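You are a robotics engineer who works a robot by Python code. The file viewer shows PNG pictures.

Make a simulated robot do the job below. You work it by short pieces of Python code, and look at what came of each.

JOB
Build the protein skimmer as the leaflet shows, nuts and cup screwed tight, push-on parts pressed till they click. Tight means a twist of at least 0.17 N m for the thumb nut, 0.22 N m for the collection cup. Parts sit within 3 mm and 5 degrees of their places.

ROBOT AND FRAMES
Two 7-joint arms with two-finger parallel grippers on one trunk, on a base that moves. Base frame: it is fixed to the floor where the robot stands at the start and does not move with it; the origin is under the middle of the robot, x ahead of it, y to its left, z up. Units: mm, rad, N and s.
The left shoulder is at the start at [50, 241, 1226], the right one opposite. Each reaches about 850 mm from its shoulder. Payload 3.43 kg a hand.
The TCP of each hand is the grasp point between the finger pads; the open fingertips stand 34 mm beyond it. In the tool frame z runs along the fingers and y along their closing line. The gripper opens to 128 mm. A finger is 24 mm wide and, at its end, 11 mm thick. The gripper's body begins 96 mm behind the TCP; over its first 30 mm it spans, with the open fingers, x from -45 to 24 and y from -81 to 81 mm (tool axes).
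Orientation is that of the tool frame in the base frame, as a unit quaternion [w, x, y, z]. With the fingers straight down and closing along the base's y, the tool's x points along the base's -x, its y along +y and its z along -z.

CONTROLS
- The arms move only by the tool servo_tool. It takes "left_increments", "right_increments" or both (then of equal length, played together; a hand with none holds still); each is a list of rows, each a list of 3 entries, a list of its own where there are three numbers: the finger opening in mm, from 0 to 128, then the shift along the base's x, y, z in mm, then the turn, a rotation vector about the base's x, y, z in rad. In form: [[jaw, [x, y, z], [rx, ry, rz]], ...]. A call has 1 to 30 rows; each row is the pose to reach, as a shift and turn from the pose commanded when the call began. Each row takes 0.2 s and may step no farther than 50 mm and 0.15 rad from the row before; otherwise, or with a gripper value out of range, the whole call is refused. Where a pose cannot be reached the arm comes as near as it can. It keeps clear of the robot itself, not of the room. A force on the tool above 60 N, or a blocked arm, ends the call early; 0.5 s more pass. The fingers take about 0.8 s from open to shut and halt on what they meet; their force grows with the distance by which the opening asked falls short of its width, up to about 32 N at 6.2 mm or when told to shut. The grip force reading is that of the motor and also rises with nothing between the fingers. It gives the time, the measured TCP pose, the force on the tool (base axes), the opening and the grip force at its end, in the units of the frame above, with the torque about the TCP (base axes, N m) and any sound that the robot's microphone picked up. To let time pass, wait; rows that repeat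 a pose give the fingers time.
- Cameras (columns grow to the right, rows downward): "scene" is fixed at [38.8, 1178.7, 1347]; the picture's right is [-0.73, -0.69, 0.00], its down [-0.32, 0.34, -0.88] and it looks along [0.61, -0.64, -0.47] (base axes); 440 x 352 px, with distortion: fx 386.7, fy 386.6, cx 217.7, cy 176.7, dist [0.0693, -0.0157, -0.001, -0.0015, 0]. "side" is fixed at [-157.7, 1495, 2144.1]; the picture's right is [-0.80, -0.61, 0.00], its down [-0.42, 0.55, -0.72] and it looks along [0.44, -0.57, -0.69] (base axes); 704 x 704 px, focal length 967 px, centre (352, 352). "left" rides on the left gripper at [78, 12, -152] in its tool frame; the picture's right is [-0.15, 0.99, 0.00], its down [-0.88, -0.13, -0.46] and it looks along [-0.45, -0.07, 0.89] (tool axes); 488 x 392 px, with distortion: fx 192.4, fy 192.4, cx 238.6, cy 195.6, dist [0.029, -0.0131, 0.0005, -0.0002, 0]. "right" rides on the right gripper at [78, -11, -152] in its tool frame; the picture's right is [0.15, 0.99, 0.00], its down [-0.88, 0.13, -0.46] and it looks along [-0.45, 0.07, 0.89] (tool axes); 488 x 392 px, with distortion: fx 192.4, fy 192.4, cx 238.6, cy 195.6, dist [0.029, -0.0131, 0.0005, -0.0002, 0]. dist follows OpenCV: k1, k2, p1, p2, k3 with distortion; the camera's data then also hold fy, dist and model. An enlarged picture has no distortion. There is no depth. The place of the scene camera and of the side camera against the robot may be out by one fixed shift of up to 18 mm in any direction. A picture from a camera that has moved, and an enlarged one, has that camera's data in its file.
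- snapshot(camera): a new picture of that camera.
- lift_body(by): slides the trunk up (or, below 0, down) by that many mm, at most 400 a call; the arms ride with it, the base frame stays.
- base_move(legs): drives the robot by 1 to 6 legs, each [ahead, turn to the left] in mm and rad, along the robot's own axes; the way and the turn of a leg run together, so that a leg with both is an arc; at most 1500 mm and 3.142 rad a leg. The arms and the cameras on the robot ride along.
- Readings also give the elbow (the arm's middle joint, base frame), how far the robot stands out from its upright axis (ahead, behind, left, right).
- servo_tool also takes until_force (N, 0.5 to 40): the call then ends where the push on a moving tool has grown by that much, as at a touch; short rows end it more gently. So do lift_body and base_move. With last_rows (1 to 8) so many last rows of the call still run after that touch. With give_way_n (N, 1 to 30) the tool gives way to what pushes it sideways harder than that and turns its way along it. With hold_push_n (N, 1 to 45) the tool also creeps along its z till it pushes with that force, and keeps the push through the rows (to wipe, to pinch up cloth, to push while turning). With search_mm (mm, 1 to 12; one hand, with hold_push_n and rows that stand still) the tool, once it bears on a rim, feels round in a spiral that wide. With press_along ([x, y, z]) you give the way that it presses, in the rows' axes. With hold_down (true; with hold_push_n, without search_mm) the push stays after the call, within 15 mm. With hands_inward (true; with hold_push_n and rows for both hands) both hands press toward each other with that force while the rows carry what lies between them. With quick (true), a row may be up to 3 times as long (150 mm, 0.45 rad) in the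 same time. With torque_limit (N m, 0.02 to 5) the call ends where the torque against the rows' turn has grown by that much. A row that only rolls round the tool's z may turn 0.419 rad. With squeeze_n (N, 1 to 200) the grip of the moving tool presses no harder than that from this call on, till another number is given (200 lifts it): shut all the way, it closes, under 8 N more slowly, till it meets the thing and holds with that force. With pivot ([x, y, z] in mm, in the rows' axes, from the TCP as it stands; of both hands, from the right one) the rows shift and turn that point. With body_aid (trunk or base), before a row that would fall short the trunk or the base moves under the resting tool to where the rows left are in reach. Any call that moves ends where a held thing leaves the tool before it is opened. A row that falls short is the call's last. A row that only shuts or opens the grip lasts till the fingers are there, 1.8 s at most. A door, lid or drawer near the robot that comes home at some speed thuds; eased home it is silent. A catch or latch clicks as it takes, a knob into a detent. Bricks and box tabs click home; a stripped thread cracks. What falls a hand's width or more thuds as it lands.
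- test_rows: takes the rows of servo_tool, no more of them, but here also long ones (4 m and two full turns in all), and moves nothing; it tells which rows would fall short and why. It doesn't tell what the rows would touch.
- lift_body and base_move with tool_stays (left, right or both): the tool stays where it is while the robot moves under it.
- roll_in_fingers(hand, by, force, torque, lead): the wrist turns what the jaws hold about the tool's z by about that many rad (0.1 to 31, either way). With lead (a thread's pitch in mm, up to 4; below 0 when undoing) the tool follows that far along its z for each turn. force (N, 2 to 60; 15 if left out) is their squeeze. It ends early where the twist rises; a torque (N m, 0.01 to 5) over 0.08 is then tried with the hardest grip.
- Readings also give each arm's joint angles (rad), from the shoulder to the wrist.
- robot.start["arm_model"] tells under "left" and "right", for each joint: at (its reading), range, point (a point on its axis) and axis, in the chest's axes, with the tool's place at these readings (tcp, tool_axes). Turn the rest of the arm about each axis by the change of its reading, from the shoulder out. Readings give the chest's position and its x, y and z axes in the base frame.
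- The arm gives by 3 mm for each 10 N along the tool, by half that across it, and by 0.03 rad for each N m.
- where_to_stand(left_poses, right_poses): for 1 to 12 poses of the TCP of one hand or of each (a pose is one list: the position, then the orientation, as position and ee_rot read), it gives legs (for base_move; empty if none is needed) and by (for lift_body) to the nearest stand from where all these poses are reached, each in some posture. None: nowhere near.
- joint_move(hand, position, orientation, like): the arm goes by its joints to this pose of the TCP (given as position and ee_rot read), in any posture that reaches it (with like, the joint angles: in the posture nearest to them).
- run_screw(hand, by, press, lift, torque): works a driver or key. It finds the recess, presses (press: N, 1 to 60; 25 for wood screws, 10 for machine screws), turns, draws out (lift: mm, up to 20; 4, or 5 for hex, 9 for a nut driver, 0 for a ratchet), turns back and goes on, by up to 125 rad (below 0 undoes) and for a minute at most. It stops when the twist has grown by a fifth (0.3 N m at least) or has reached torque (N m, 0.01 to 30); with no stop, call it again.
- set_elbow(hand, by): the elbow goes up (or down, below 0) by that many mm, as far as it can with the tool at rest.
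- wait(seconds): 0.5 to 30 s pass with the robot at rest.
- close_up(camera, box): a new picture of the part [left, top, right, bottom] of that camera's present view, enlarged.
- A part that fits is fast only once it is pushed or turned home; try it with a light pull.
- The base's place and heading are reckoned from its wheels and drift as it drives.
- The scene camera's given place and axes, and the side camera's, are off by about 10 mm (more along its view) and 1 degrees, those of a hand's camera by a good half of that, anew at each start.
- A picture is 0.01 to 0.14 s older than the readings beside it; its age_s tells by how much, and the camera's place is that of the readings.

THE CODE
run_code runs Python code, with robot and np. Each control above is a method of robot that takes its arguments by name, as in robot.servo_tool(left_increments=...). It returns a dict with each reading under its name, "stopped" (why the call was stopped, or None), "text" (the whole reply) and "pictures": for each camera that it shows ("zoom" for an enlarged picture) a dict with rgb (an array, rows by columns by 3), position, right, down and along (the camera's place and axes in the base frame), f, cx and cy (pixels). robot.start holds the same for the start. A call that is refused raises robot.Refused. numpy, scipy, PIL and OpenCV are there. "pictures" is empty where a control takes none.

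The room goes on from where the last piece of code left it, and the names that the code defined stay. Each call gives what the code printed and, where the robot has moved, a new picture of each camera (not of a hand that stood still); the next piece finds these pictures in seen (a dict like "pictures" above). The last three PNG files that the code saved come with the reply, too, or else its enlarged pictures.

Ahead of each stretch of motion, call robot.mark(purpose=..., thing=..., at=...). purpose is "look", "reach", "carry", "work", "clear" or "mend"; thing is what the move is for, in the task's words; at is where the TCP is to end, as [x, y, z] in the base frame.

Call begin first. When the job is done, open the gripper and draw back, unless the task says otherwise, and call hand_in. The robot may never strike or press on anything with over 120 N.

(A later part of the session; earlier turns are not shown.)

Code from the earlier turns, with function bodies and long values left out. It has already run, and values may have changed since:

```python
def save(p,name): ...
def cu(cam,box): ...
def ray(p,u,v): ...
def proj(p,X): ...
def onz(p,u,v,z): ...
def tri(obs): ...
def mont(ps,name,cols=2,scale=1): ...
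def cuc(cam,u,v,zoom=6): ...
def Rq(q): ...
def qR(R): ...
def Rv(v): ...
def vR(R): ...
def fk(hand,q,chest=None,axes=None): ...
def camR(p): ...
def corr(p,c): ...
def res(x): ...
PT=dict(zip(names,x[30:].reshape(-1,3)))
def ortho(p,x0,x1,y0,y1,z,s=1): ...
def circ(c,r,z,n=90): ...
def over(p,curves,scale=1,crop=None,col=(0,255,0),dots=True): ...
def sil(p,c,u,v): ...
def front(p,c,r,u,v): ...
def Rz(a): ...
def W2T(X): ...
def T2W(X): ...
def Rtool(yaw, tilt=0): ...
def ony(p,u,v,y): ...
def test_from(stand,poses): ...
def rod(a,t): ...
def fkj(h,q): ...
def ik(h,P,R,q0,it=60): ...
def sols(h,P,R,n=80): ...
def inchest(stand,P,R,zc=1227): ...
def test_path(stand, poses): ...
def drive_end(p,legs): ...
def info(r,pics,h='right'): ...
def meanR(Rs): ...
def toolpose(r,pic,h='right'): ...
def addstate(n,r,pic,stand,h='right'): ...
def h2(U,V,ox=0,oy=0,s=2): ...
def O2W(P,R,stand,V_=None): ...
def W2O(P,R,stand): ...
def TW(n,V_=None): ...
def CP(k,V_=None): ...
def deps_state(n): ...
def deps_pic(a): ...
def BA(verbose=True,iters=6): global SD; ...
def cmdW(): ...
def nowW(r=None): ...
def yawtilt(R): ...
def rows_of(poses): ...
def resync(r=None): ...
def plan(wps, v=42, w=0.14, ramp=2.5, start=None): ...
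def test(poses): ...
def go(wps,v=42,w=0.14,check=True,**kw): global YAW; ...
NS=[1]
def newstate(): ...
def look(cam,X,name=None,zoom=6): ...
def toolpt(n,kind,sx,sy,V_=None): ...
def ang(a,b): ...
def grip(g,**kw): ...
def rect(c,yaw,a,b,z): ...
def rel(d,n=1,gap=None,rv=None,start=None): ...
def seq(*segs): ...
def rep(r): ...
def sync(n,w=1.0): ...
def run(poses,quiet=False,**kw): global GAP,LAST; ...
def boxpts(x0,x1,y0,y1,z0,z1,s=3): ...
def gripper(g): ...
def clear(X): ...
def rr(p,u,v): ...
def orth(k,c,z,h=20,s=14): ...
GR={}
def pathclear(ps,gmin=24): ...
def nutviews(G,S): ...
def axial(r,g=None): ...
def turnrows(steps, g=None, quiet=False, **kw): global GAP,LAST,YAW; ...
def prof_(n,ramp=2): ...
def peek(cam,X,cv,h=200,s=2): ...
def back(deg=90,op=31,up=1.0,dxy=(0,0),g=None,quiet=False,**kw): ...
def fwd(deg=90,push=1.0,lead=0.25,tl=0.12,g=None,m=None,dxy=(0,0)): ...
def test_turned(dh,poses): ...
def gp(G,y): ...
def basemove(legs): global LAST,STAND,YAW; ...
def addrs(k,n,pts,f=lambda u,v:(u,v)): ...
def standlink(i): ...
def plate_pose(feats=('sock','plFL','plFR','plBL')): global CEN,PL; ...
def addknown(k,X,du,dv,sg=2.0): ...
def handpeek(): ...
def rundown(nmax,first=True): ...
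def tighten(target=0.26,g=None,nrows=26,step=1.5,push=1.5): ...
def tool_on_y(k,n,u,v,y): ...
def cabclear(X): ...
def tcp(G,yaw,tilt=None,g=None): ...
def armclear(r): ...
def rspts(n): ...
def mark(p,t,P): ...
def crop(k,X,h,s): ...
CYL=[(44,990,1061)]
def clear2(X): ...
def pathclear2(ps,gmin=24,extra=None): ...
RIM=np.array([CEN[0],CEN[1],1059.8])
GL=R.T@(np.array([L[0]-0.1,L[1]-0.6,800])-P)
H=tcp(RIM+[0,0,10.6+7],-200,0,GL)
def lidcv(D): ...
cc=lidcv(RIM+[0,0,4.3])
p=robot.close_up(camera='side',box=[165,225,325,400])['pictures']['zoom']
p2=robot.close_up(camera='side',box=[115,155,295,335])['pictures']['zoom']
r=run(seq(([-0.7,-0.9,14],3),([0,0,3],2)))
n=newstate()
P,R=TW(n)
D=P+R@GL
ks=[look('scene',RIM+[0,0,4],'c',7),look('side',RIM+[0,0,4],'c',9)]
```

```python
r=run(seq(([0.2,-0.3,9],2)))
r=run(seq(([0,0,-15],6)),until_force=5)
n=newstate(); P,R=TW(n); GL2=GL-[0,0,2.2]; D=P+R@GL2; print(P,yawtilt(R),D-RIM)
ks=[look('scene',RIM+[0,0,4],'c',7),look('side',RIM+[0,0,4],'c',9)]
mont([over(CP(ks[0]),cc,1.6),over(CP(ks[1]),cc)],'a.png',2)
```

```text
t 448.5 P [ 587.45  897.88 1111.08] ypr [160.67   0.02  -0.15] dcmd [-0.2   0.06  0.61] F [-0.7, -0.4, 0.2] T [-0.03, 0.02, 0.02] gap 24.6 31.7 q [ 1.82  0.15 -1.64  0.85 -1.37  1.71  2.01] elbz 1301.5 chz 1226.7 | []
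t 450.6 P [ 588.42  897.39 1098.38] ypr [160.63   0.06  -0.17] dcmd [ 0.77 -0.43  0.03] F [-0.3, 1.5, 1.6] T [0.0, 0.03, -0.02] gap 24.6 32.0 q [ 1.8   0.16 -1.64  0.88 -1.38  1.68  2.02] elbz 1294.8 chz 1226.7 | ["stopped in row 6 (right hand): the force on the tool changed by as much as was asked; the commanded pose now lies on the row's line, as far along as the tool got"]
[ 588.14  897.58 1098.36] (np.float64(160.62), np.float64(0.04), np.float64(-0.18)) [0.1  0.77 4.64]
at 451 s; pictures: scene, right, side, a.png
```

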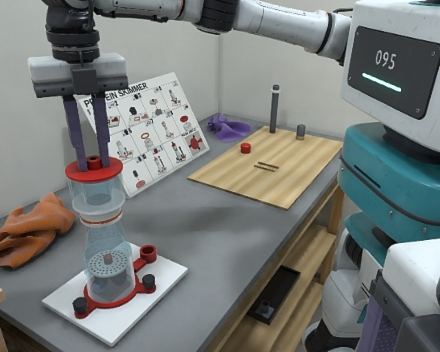

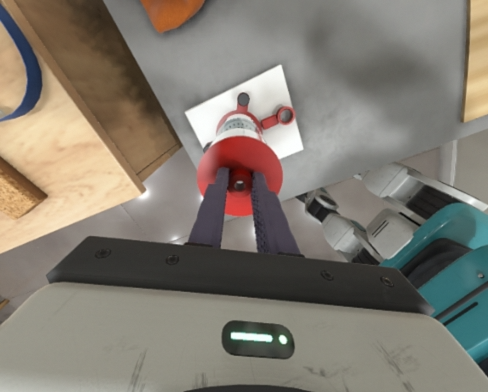

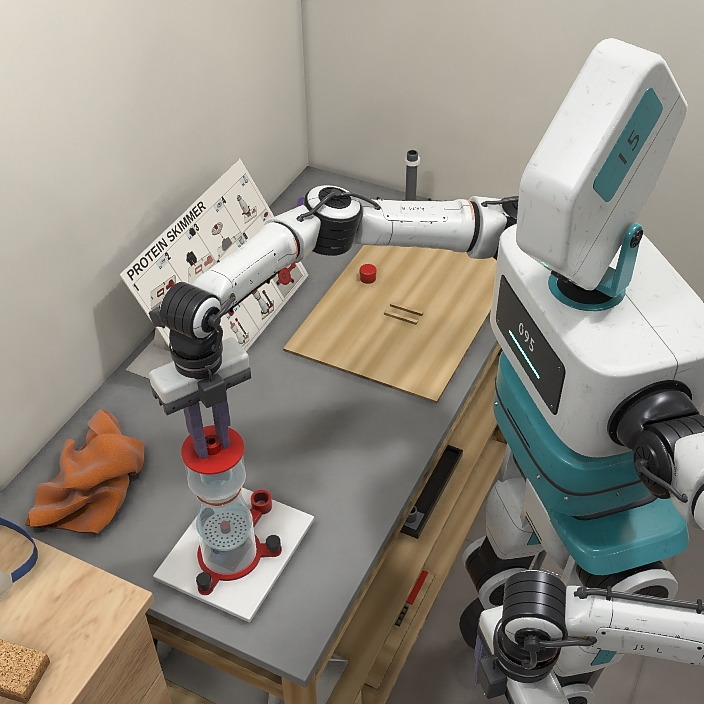

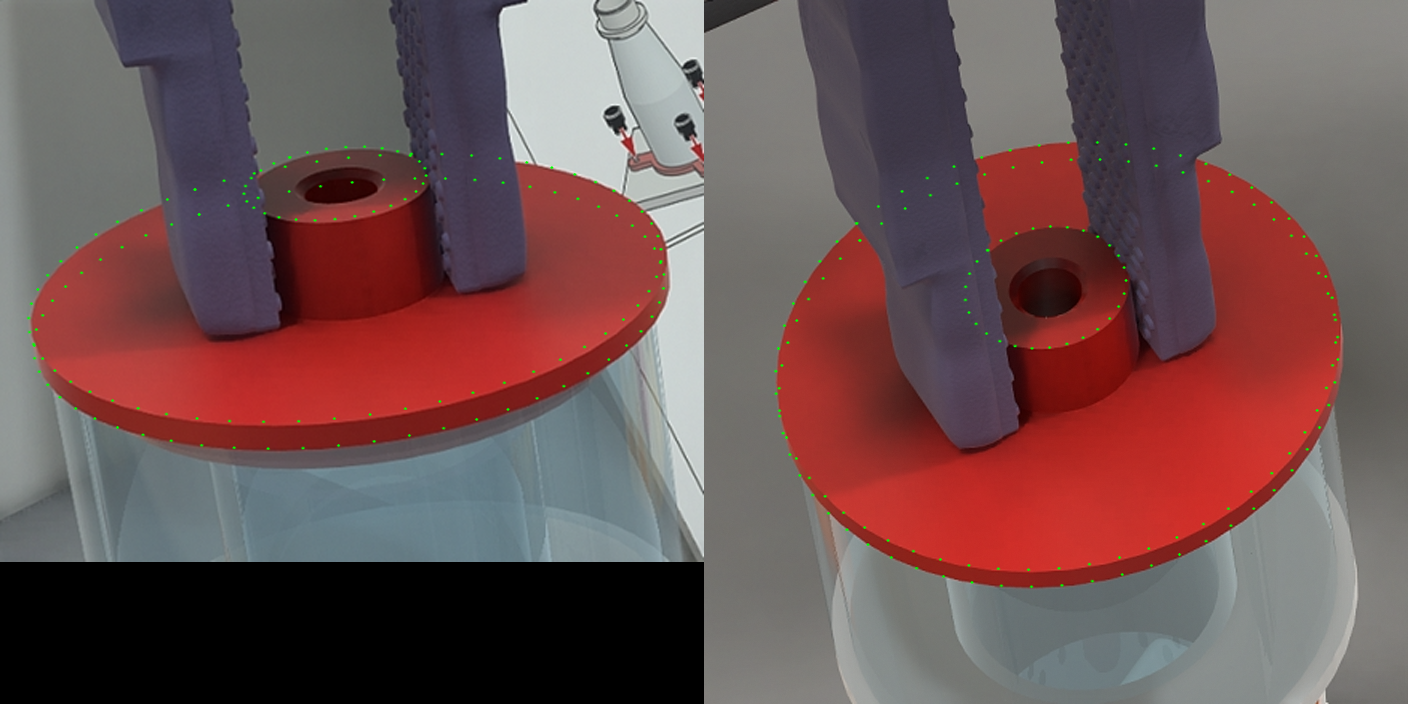

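```python
r=run(seq(([1.2,1.2,-20],7)))
n=newstate(); P,R=TW(n); D=P+R@GL2; print(P,yawtilt(R),D-RIM)
ks=[look('scene',RIM+[0,0,4],'c',7),look('side',RIM+[0,0,4],'c',9)]
S=PT['sil']
ks+=[look('scene',S-[0,0,25],'s',14),look('side',S-[0,0,25],'s',14)]
sc=[circ(S,15.5,S[2],30)]
mont([over(CP(ks[0]),cc,1.6),over(CP(ks[1]),cc),over(CP(ks[2]),sc,1.6),over(CP(ks[3]),sc)],'a.png',2)
```

```text
t 452.1 P [ 589.09  897.48 1098.23] ypr [160.65   0.01  -0.17] dcmd [ 0.23 -1.53 19.88] F [2.3, 1.6, 34.2] T [-0.57, 0.1, 0.07] gap 24.6 31.6 q [ 1.79  0.15 -1.64  0.85 -1.38  1.69  2.  ] elbz 1293.0 chz 1226.5 | []
[ 588.64  897.62 1098.19] (np.float64(160.64), np.float64(0.01), np.float64(-0.17)) [0.61 0.8  4.46]
at 452 s; pictures: scene, side, a.png
```

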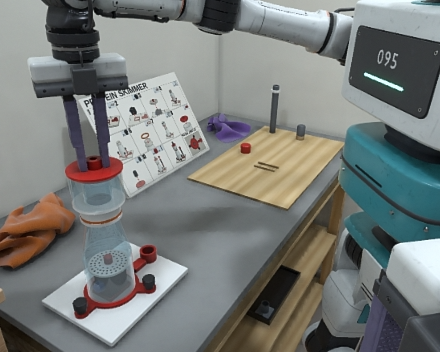

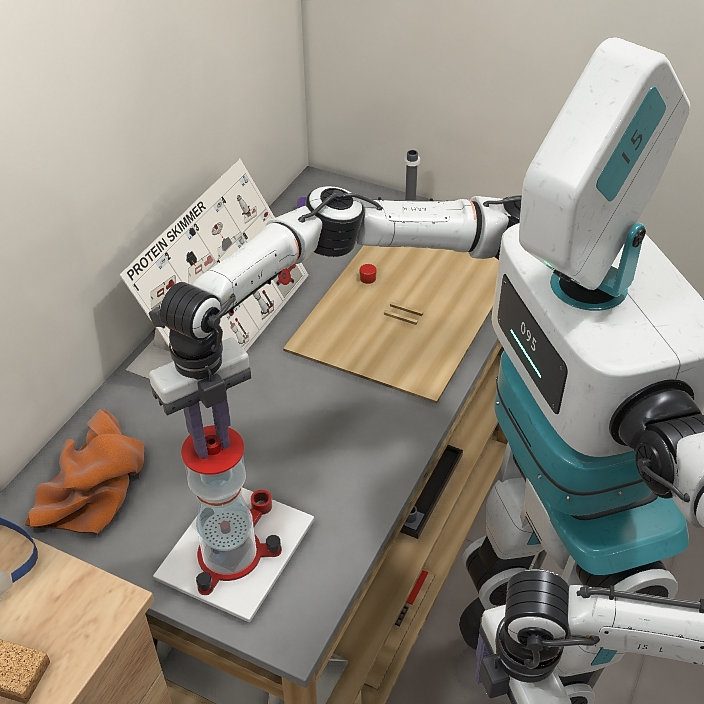

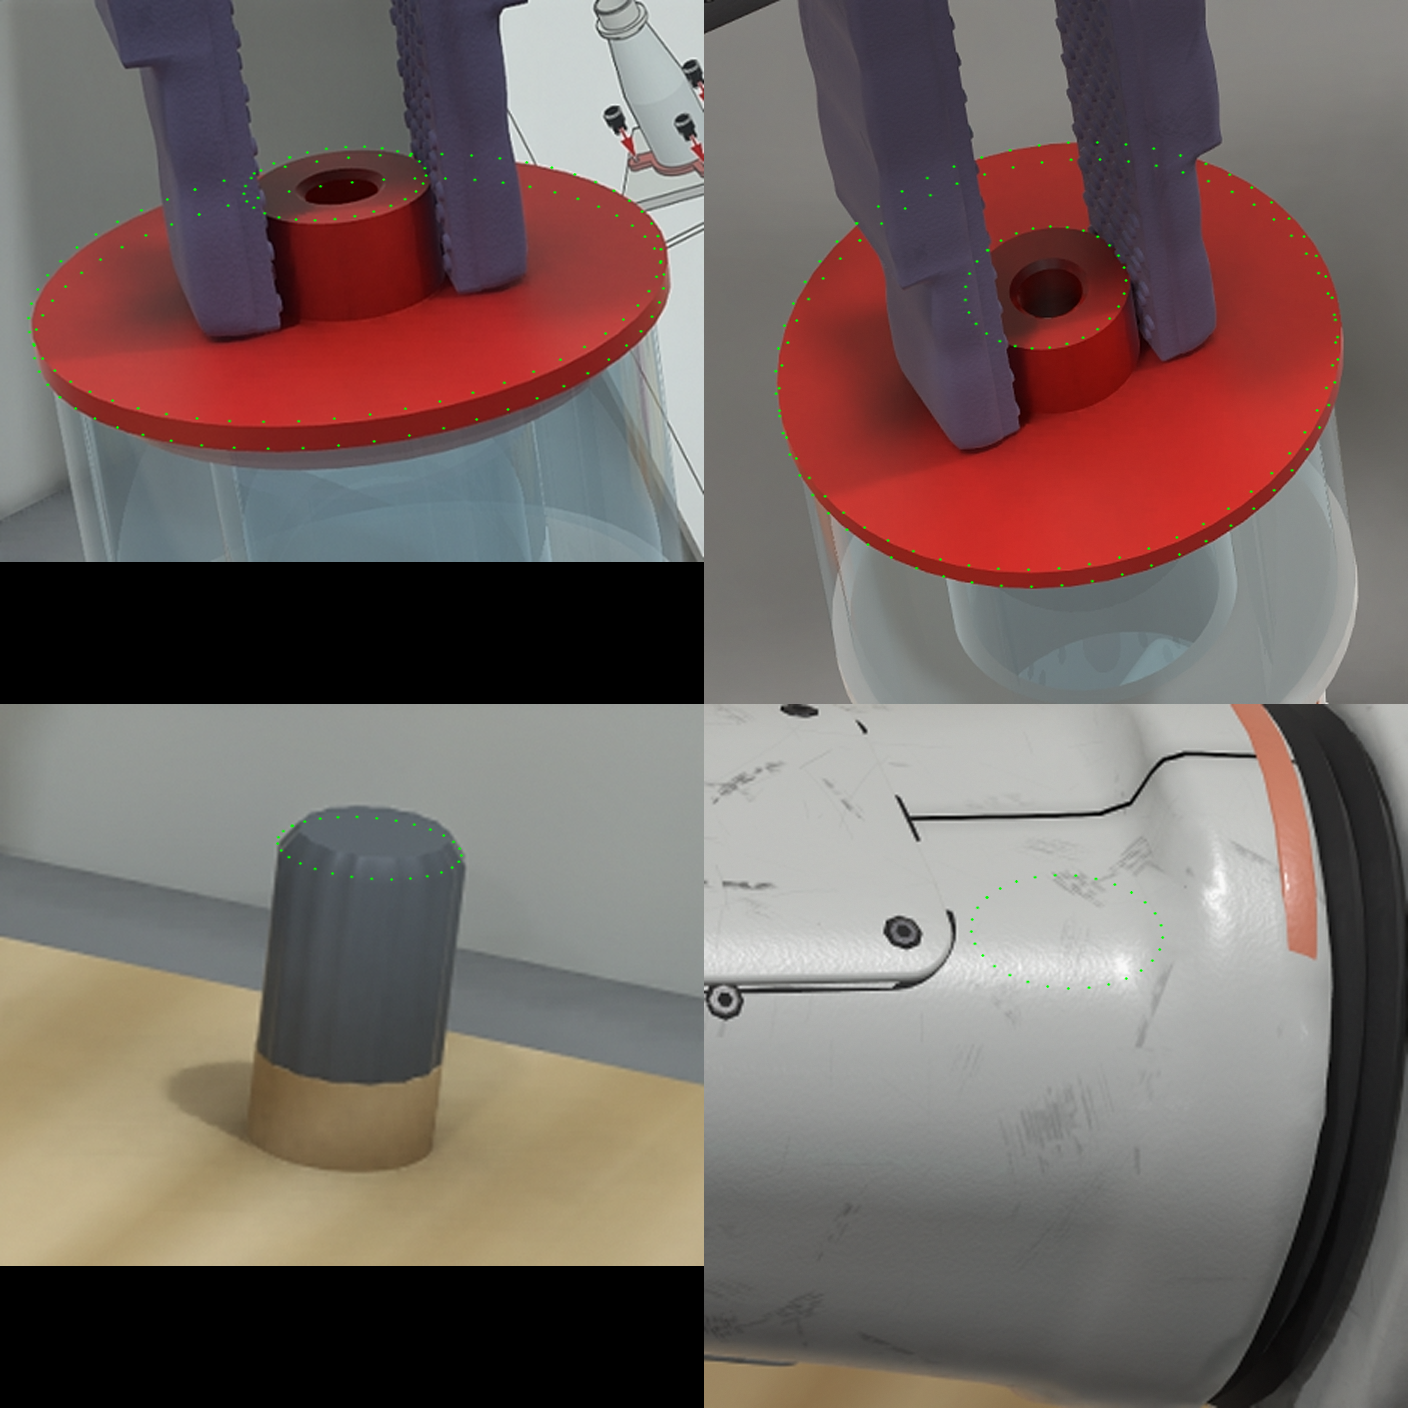

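```python
PP=PT['pipetop']
def cylclear(X,c,cyls):
    r=np.linalg.norm(X[:,:2]-np.array(c)[:2],axis=1); d=1e9
    for R_,z0,z1 in cyls:
        dr=r-R_; dz=np.maximum(z0-X[:,2],X[:,2]-z1)
        d=min(d,np.where((dr<0)&(dz<0),np.maximum(dr,dz),np.hypot(np.maximum(dr,0),np.maximum(dz,0))).min())
    return d
def pc(ps,c,cyls,gmin=24,extra=None):
    out=[]
    for g,P,R in ps:
        gg=int(max(g,gmin))
        if gg not in GR: GR[gg]=np.vstack(gripper(gg))
        X=GR[gg] if extra is None else np.vstack([GR[gg],extra])
        out.append(int(cylclear(P+X@R.T,c,cyls)))
    return out
PIPE=[(12,789,976),(18,952,960)]
CYL[:]=[(44,990,1060),(45.6,1060,1064),(13,1064,1080)]
P0=np.array([588.2,897.6,1099.5])
wps=[(P0+[0,-2,24],-200,0,48),(P0+[20,-70,40],-200,0,50),([760,420,1050],-205,0,52),([S[0]+4,S[1]+50,935],-210,0,52),([S[0],S[1],890],-210,0,52)]
ps=plan(wps,start=(P0,-199.4,0,46)); print(len(ps),pathclear2(ps),pc(ps,PP,PIPE)); print(test(ps+[(52,np.array([S[0],S[1],848]),Rtool(-210,0))]))
```

```text
27 [10.4, 20.2, 31.6, 48.1, 76.9, 113.4, 152.0, 191.9, 230.6, 999, 999, 999, 999, 999, 999, 999, 999, 999, 999, 999, 999, 999, 999, 999, 999, 999, 999] [935, 917, 879, 840, 798, 757, 715, 674, 633, 591, 550, 508, 467, 426, 386, 347, 308, 270, 233, 198, 165, 138, 117, 98, 79, 67, 59]
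every row is in reach
at 452 s; pictures: scene, side
```

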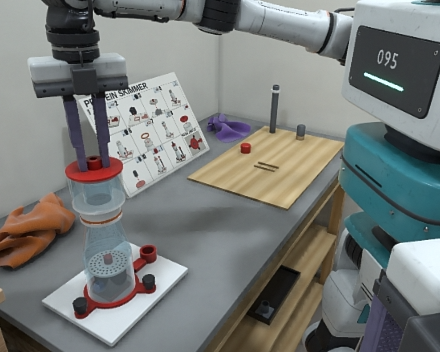

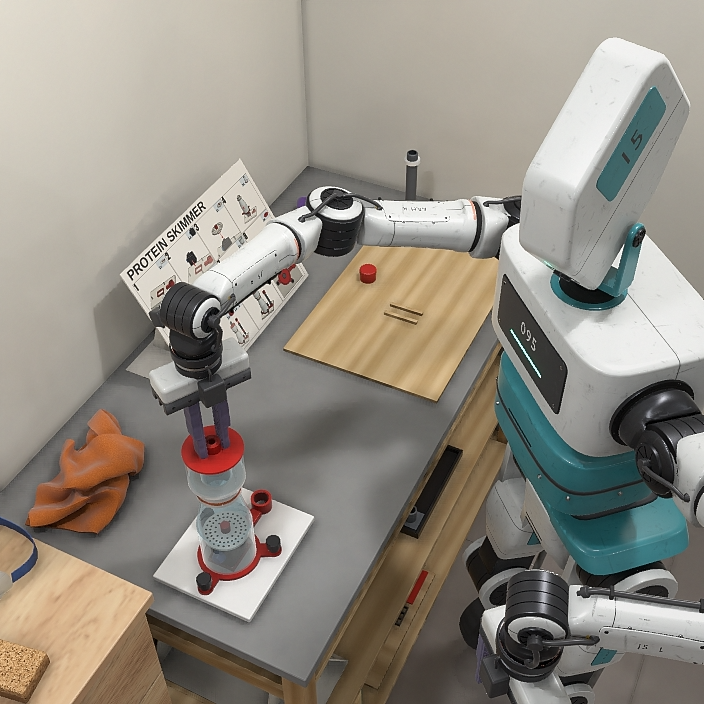

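```python
mark('clear','lid',P0)
r=run(seq(([-1.0,-1.2,20],3),([0,0,0.8],1,46)))
mark('reach','silencer',[S[0],S[1],848])
r=go(wps)
n=newstate(); print(TW(n)[0],yawtilt(TW(n)[1]))
ks=[look('scene',S-[0,0,10],'s',14),look('side',S-[0,0,10],'s',14),look('right',S,'s',6),look('right',PP-[0,0,60],'p',2)]
sc=[circ(S,15.5,S[2],30),circ(S,15.5,805,30),circ(S,12.5,845,30)]
pcv=[circ(PP,12,976,30),circ(PP,18,959,30),circ(PP,12,789.4,30)]
mont([over(CP(ks[0]),sc,1.6),over(CP(ks[1]),sc),over(CP(ks[2]),sc,1.4),over(CP(ks[3]),pcv,1.4)],'a.png',2)
```

```text
t 453.4 P [ 587.75  897.76 1100.19] ypr [160.66   0.04  -0.15] dcmd [-0.1  -0.06  1.03] F [0.7, -0.4, -0.6] T [-0.01, -0.01, 0.01] gap 45.6 0.1 q [ 1.8   0.16 -1.64  0.87 -1.38  1.69  2.02] elbz 1294.6 chz 1227.3 | []
t 459.2 P [768.46 -59.97 890.21] ypr [150.72   0.1   -0.33] dcmd [-0.59  1.74  0.21] F [0.1, 0.3, -0.2] T [-0.03, 0.01, 0.0] gap 52.6 0.0 q [ 1.85  2.27 -1.82  0.84 -1.68  1.43  0.07] elbz 1168.0 chz 1227.5 | []
[767.97 -60.24 890.33] (np.float64(150.72), np.float64(0.09), np.float64(-0.31))
at 459 s; pictures: scene, right, side, a.png
```

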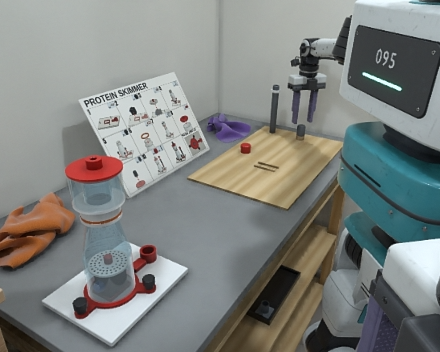

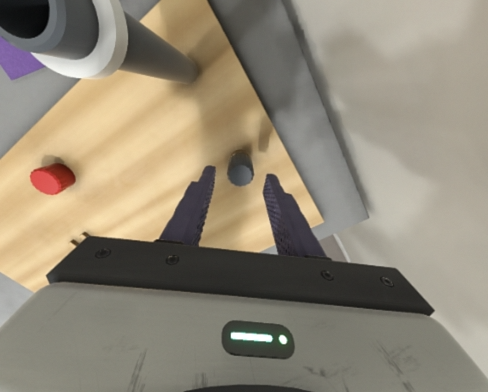

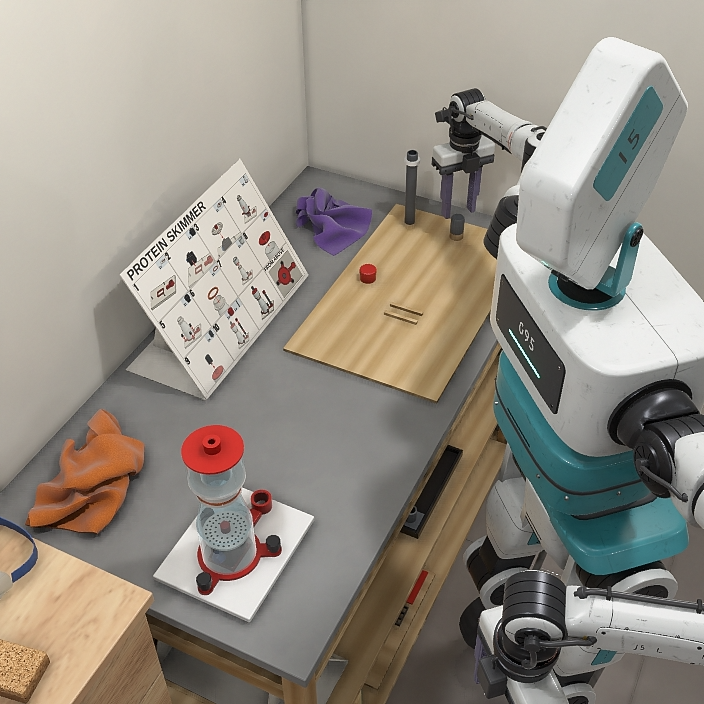

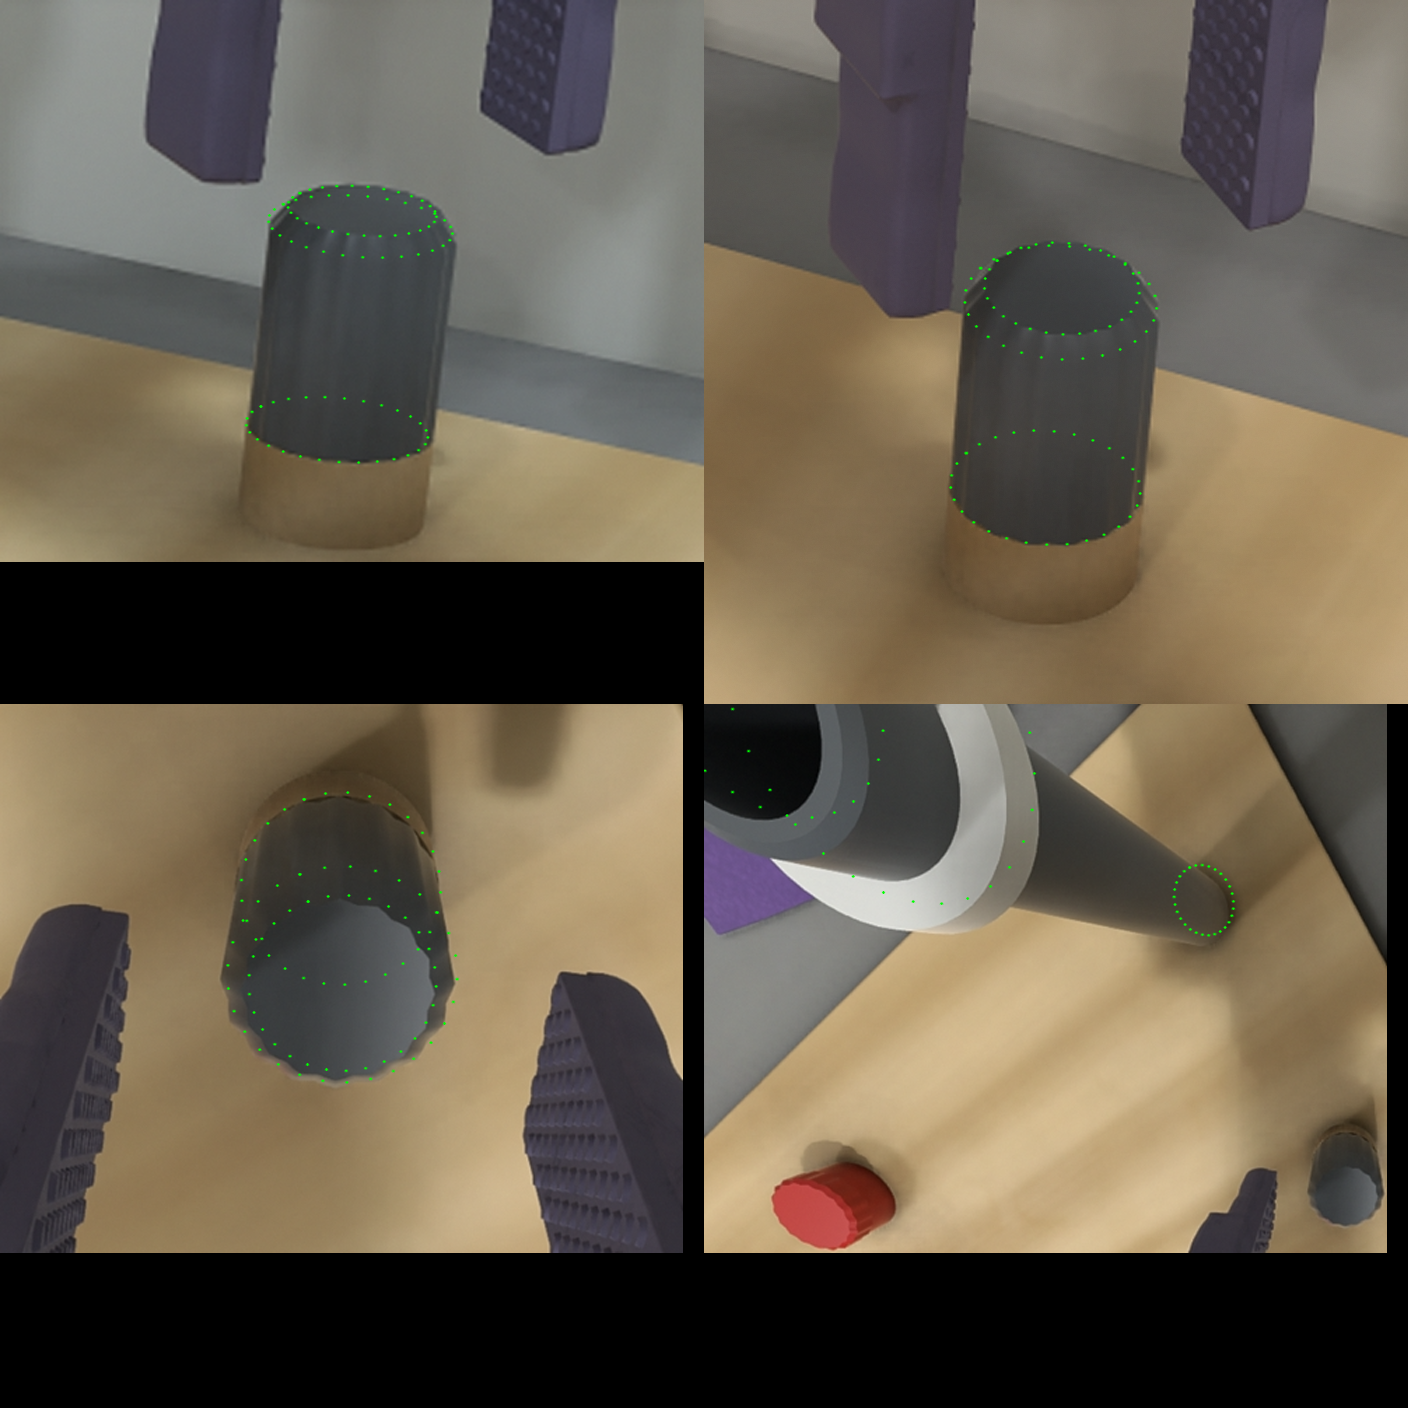

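```python
P,R=TW(n); fb=gripper(52)[1]
ks=[look('scene',[840,-70,1000],'g',5),look('side',[840,-70,1000],'g',6),look('scene',PP-[0,0,10],'pt',16),look('side',PP-[0,0,10],'pt',16)]
cambox=np.array([[x,y,z] for x in (66,102) for y in (-30,5) for z in (-184,-148)]+[[x,y,z] for x in (-24,24) for y in (-70,70) for z in (-142,-96)])
mont([over(CP(ks[0]),[P+cambox@R.T],1.6),over(CP(ks[1]),[P+cambox@R.T]),over(CP(ks[2]),pcv,1.6),over(CP(ks[3]),pcv)],'a.png',2)
print(pc([(52,np.array([S[0],S[1],z]),Rtool(-209.3,0)) for z in (880,865,850)],PP,PIPE))
p=robot.close_up(camera='right',box=[0,0,210,169])['pictures']['zoom']
```

```text
[56, 48, 37]
at 459 s; pictures: a.png
```

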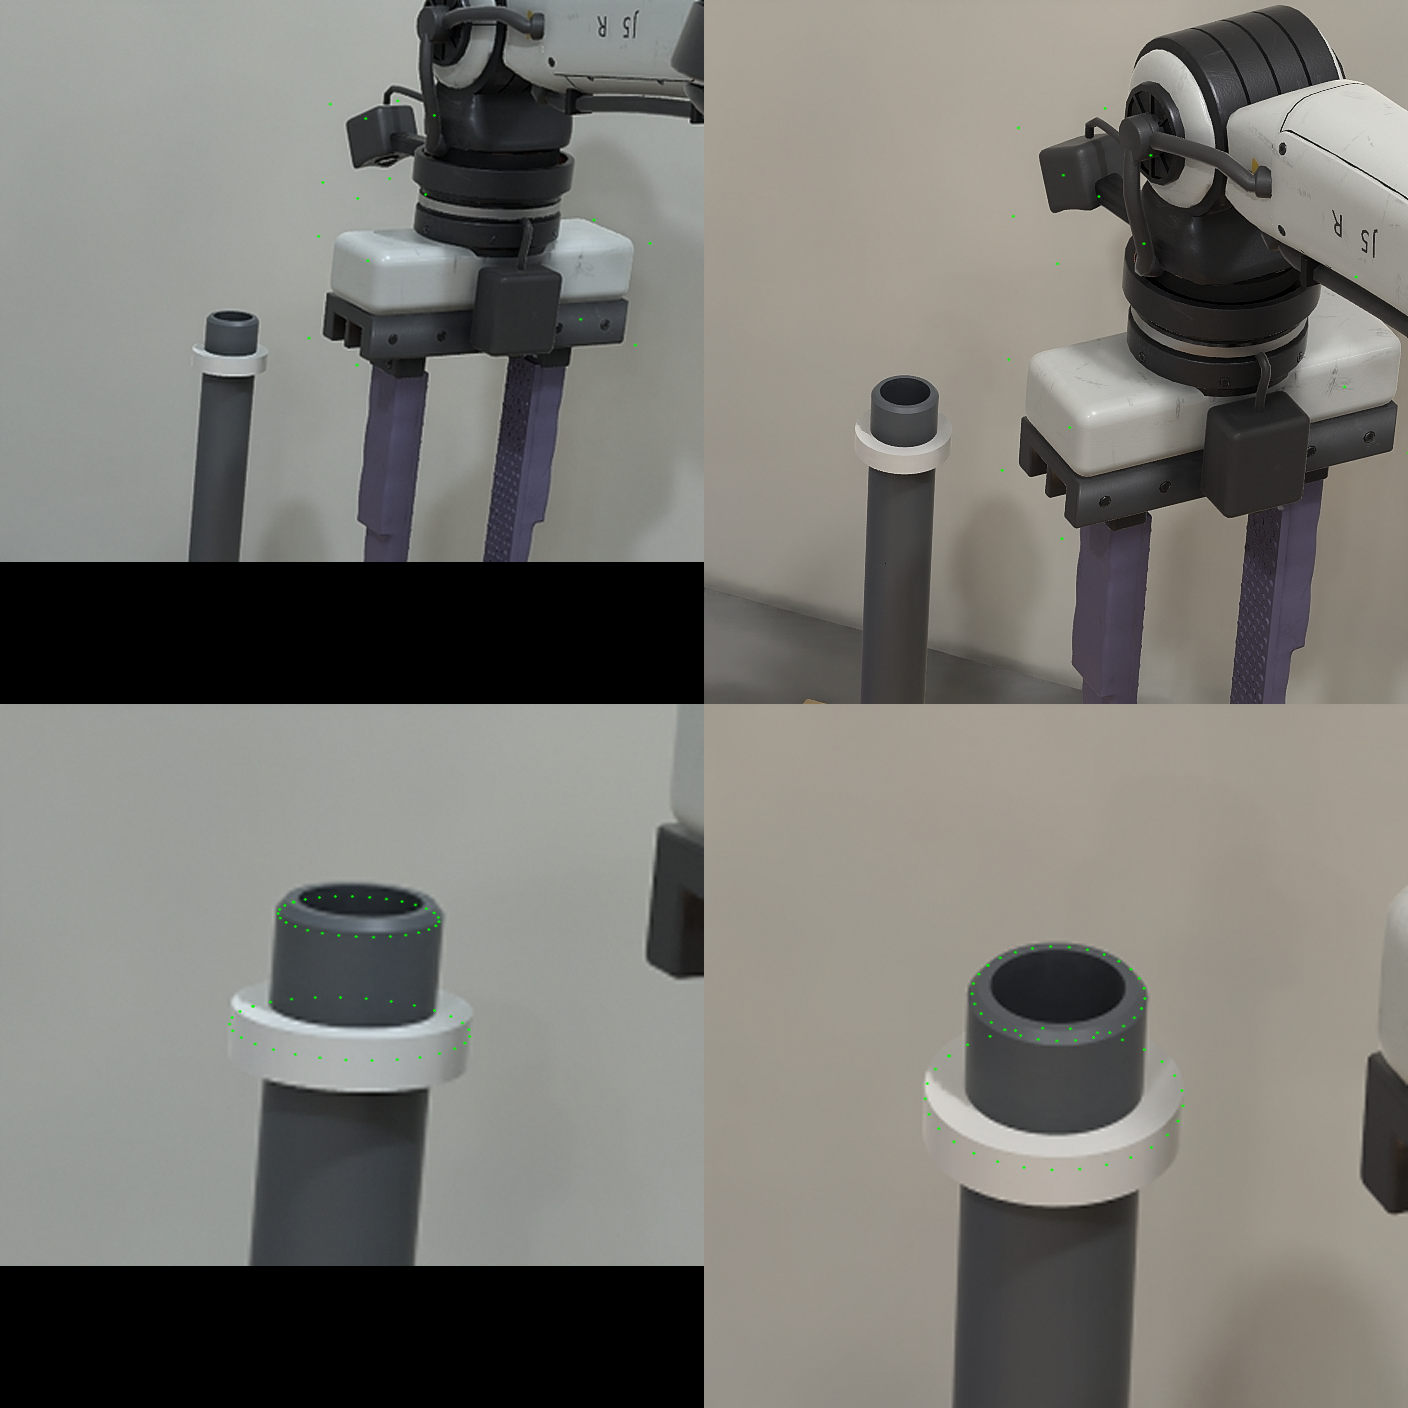

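```python
kp='right_%dp'%NS[0]
a=tri([(CP(ks[2]),360.5/1.6,(901-704)/1.6),(CP(ks[3]),1058.5-704,986-704)]); print(a)
print(onz(CP(ks[3]),1058.5-704,986-704,979.4))
from scipy.optimize import least_squares
# collar bottom edge, collar top edge and pipe/collar junction seen by the hand camera
def hp(u,v): return ((u-704+0.5)/1.4-0.5,(v-704+0.5)/1.4-0.5)
obs=[(18.5,955.4,[(1039,820),(1030,760),(1030,880),(1000,921)]),(18.5,963.4,[(1007,815),(998,755),(995,880),(960,921),(850,921),(800,888)]),(12.5,963.4,[(961,795),(950,735),(945,855),(900,881)])]
def res(x):
    o=[]
    for r_,z,pts in obs:
        for u,v in pts: o.append(np.linalg.norm(onz(CP(kp),*hp(u,v),z+x[2])[:2]-x[:2])-r_)
    X=np.r_[x[:2],979.4+x[2]]
    o+=list((proj(CP(ks[2]),X)-[360.5/1.6,197/1.6])/4.2*2)+list((proj(CP(ks[3]),X)-[354.5,282])/7.2*2)
    return o
s_=least_squares(res,[888,-43,0]); print(s_.x,np.round(s_.fun,2))
PP=np.r_[s_.x[:2],979.4+s_.x[2]]; dz=s_.x[2]
pcv=[circ(PP,12.5,977.4+dz,30),circ(PP,18.5,963.4+dz,30),circ(PP,18.5,955.4+dz,30),circ(PP,12.5,791.4+dz,30)]
HOLE=RIM+[0,0,20]
k5=look('scene',HOLE,'h',14); k6=look('side',HOLE,'h',20)
hc=[circ(HOLE,13,HOLE[2],30),circ(HOLE,6.2,HOLE[2],20)]
mont([over(CP(kp),pcv,1.4),over(CP(ks[3]),pcv),over(CP(k5),hc,1.6),over(CP(k6),hc)],'a.png',2)
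```

```text
(array([887.27, -42.93, 979.01]), [np.float64(0.16570551759688526), np.float64(0.16570551759689925)])
[887.06 -42.32 979.4 ]
[886.59 -42.03   0.04] [-0.36 -0.44 -0.06  0.08 -0.25 -0.62  0.11  0.2  -0.05 -0.48  0.29  0.34  0.28  0.15 -0.27 -0.38  0.19  0.47]
at 459 s; pictures: a.png
```

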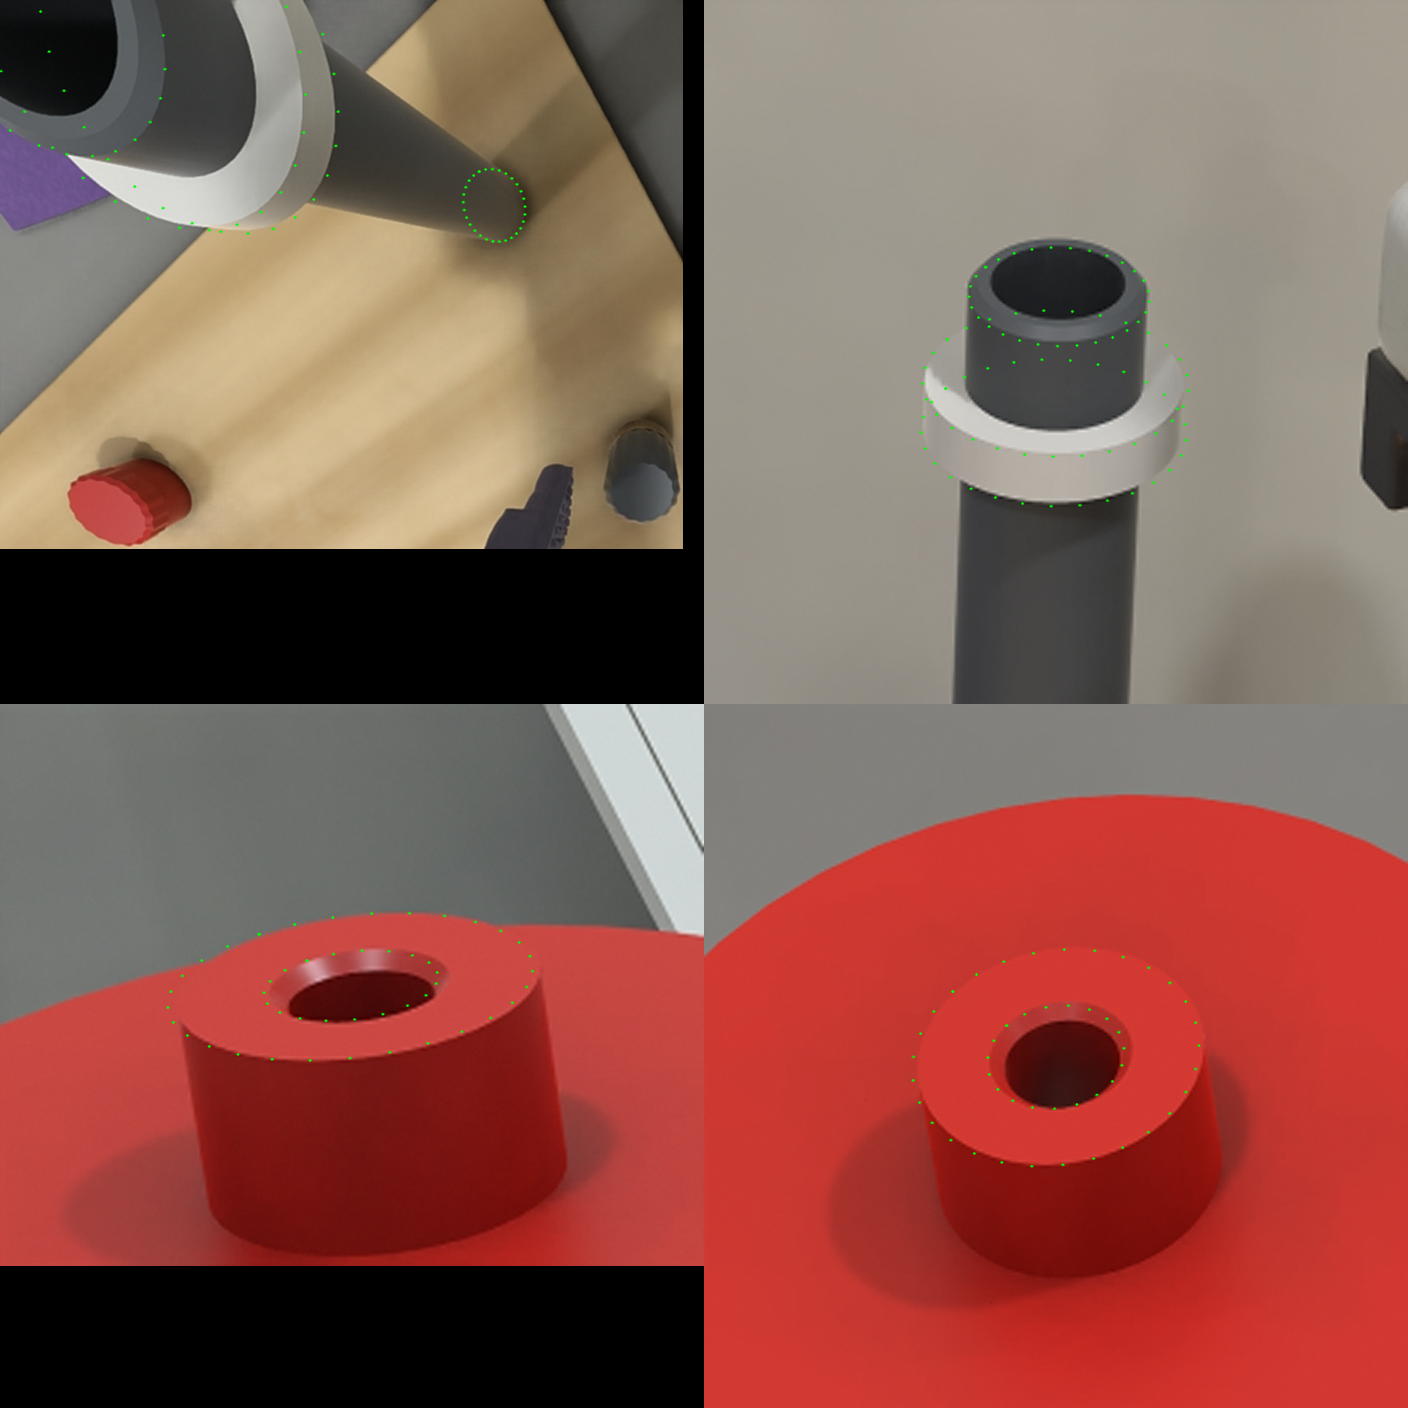

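```python
PP=np.array([886.7,-42.2,979.4]); PIPE=[(12.5,789,979.4),(18,955.4,963.4)]; HOLE=np.array([587.95,896.7,1079.8])
r=go([(cmdW()[0]+[0.6,-0.9,-40],-209.3,0,52)],v=20)
n=newstate(); P,R=TW(n); print(P,yawtilt(R),R.T@(S-P))
d=R.T@(S-P)
if abs(d[1])<1.6 and abs(d[0])<3:
    r=grip(0)
    n=newstate(); P,R=TW(n); print(P,yawtilt(R),R.T@(S-P))
ks=[look('scene',S-[0,0,10],'s',14),look('side',S-[0,0,10],'s',14),look('right',S,'s',6)]
mont([over(CP(ks[0]),sc,1.6),over(CP(ks[1]),sc),over(CP(ks[2]),sc,1.4)],'a.png',2)
```

```text
t 460.5 P [770.02 -62.63 849.69] ypr [151.08  -0.    -0.22] dcmd [ 0.37 -0.02 -0.31] F [0.1, -0.7, -0.1] T [0.04, -0.04, 0.0] gap 52.6 0.0 q [ 1.98  2.24 -1.93  0.73 -1.72  1.37  0.01] elbz 1149.4 chz 1226.5 | []
[770.01 -62.51 849.92] (np.float64(151.1), np.float64(0.02), np.float64(-0.2)) [-1.22 -0.21  7.7 ]
t 461.4 P [770.02 -62.68 849.64] ypr [151.08  -0.    -0.22] dcmd [ 0.37 -0.07 -0.36] F [-1.0, 0.9, 1.2] T [0.02, 0.01, 0.01] gap 30.7 31.8 q [ 1.98  2.24 -1.93  0.73 -1.72  1.37  0.01] elbz 1149.4 chz 1226.5 | []
[769.98 -62.55 849.86] (np.float64(151.1), np.float64(0.02), np.float64(-0.2)) [-1.21 -0.26  7.63]
at 461 s; pictures: scene, right, side, a.png
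```

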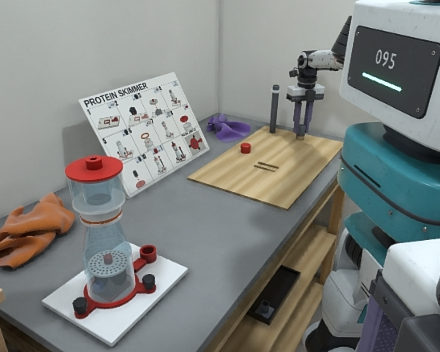

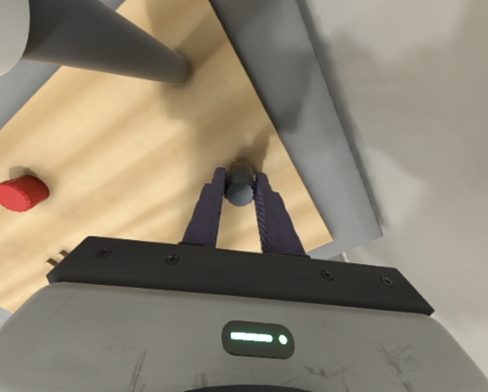

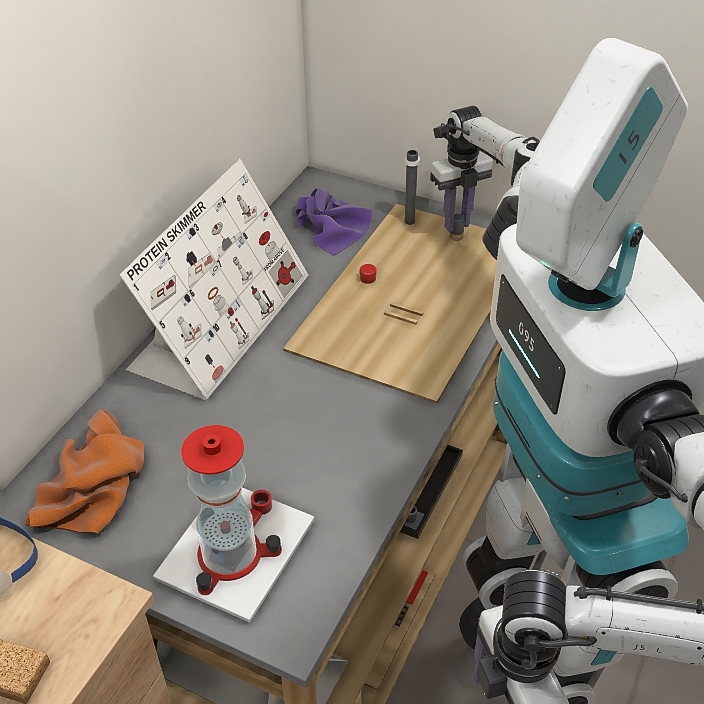

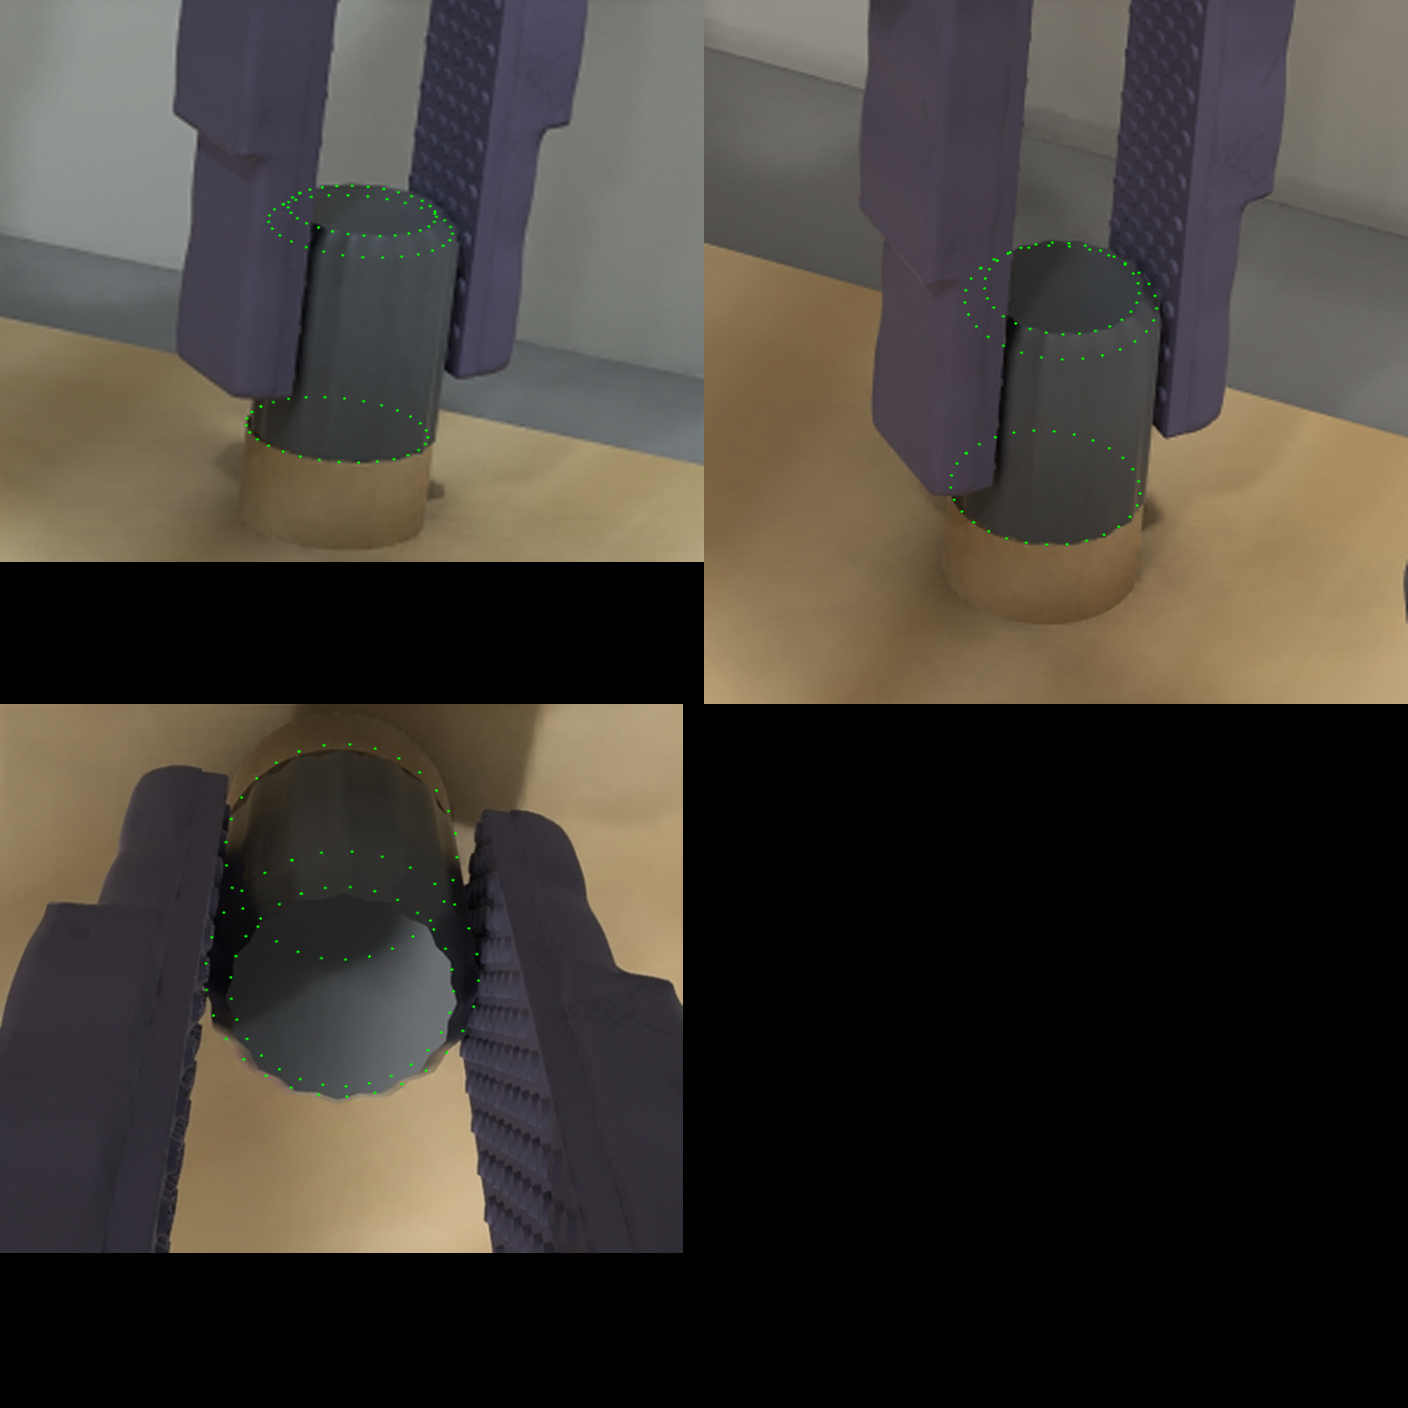

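```python
GS=np.array([-1.6,-0.1,44.7])
silpts=np.vstack([circ(GS,16,GS[2],20),circ(GS,5,GS[2]+16,10)])
H=tcp(HOLE+[0,0,15.6+8],-207,0,GS); P0=cmdW()[0]
wps=[(P0+[0,0,14],-209.3,0,0),(P0+[0,0,30],-209.3,0,0),(P0+[-2,45,95],-209,0,0),([750,420,1080],-208,0,0),(H+[14,-65,20],-207,0,0),(H,-207,0,0)]
ps=plan(wps,ramp=4); print(len(ps),pathclear2(ps,31,extra=silpts),pc(ps,PP,PIPE,31)); print(np.array([p[1]-P0 for p in ps[:4]])); t=test(ps); print(t)
if 'every row' in t and len(ps)<=30:
    mark('carry','silencer',H)
    r=run(ps); YAW=-207
    n=newstate(); P,R=TW(n); D=P+R@GS; print(P,yawtilt(R),D-HOLE)
    def silcv(D): return [circ(D,16,D[2],40),circ(D,4.5,D[2]-14,20)]
    ks=[look('scene',HOLE+[0,0,15],'c',9),look('side',HOLE+[0,0,15],'c',13),look('right',D,'l',5)]
    cc=silcv(D)+[circ(HOLE,13,HOLE[2],30)]
    mont([over(CP(ks[0]),cc,1.6),over(CP(ks[1]),cc),over(CP(ks[2]),cc,1.4)],'a.png',2)
```

```text
29 [999, 999, 999, 999, 999, 999, 999, 999, 999, 999, 999, 999, 999, 999, 999, 999, 999, 999, 999, 237.6, 198.9, 161.5, 126.3, 95.7, 66.0, 44.1, 22.9, 11.7, 7.4] [43, 52, 67, 83, 101, 120, 143, 172, 205, 241, 279, 318, 357, 397, 438, 479, 521, 562, 604, 646, 688, 729, 771, 812, 853, 893, 919, 935, 942]
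[[ 0.    0.   10.48]
 [-0.    0.04 31.43]
 [-0.55 12.2  60.03]
 [-1.79 40.24 91.02]]
every row is in reach
t 467.6 P [ 590.47  894.16 1148.41] ypr [153.37  -0.19  -0.22] dcmd [ 1.14 -1.72  0.31] F [0.0, 0.4, -0.1] T [-0.06, 0.01, 0.0] gap 30.7 32.7 q [ 1.87  0.12 -1.61  0.79 -1.36  1.78  2.1 ] elbz 1318.3 chz 1226.5 | []
[ 589.89  894.73 1148.67] (np.float64(153.37), np.float64(-0.15), np.float64(-0.14)) [ 0.71 -1.12 24.16]
at 468 s; pictures: scene, right, side, a.png
```

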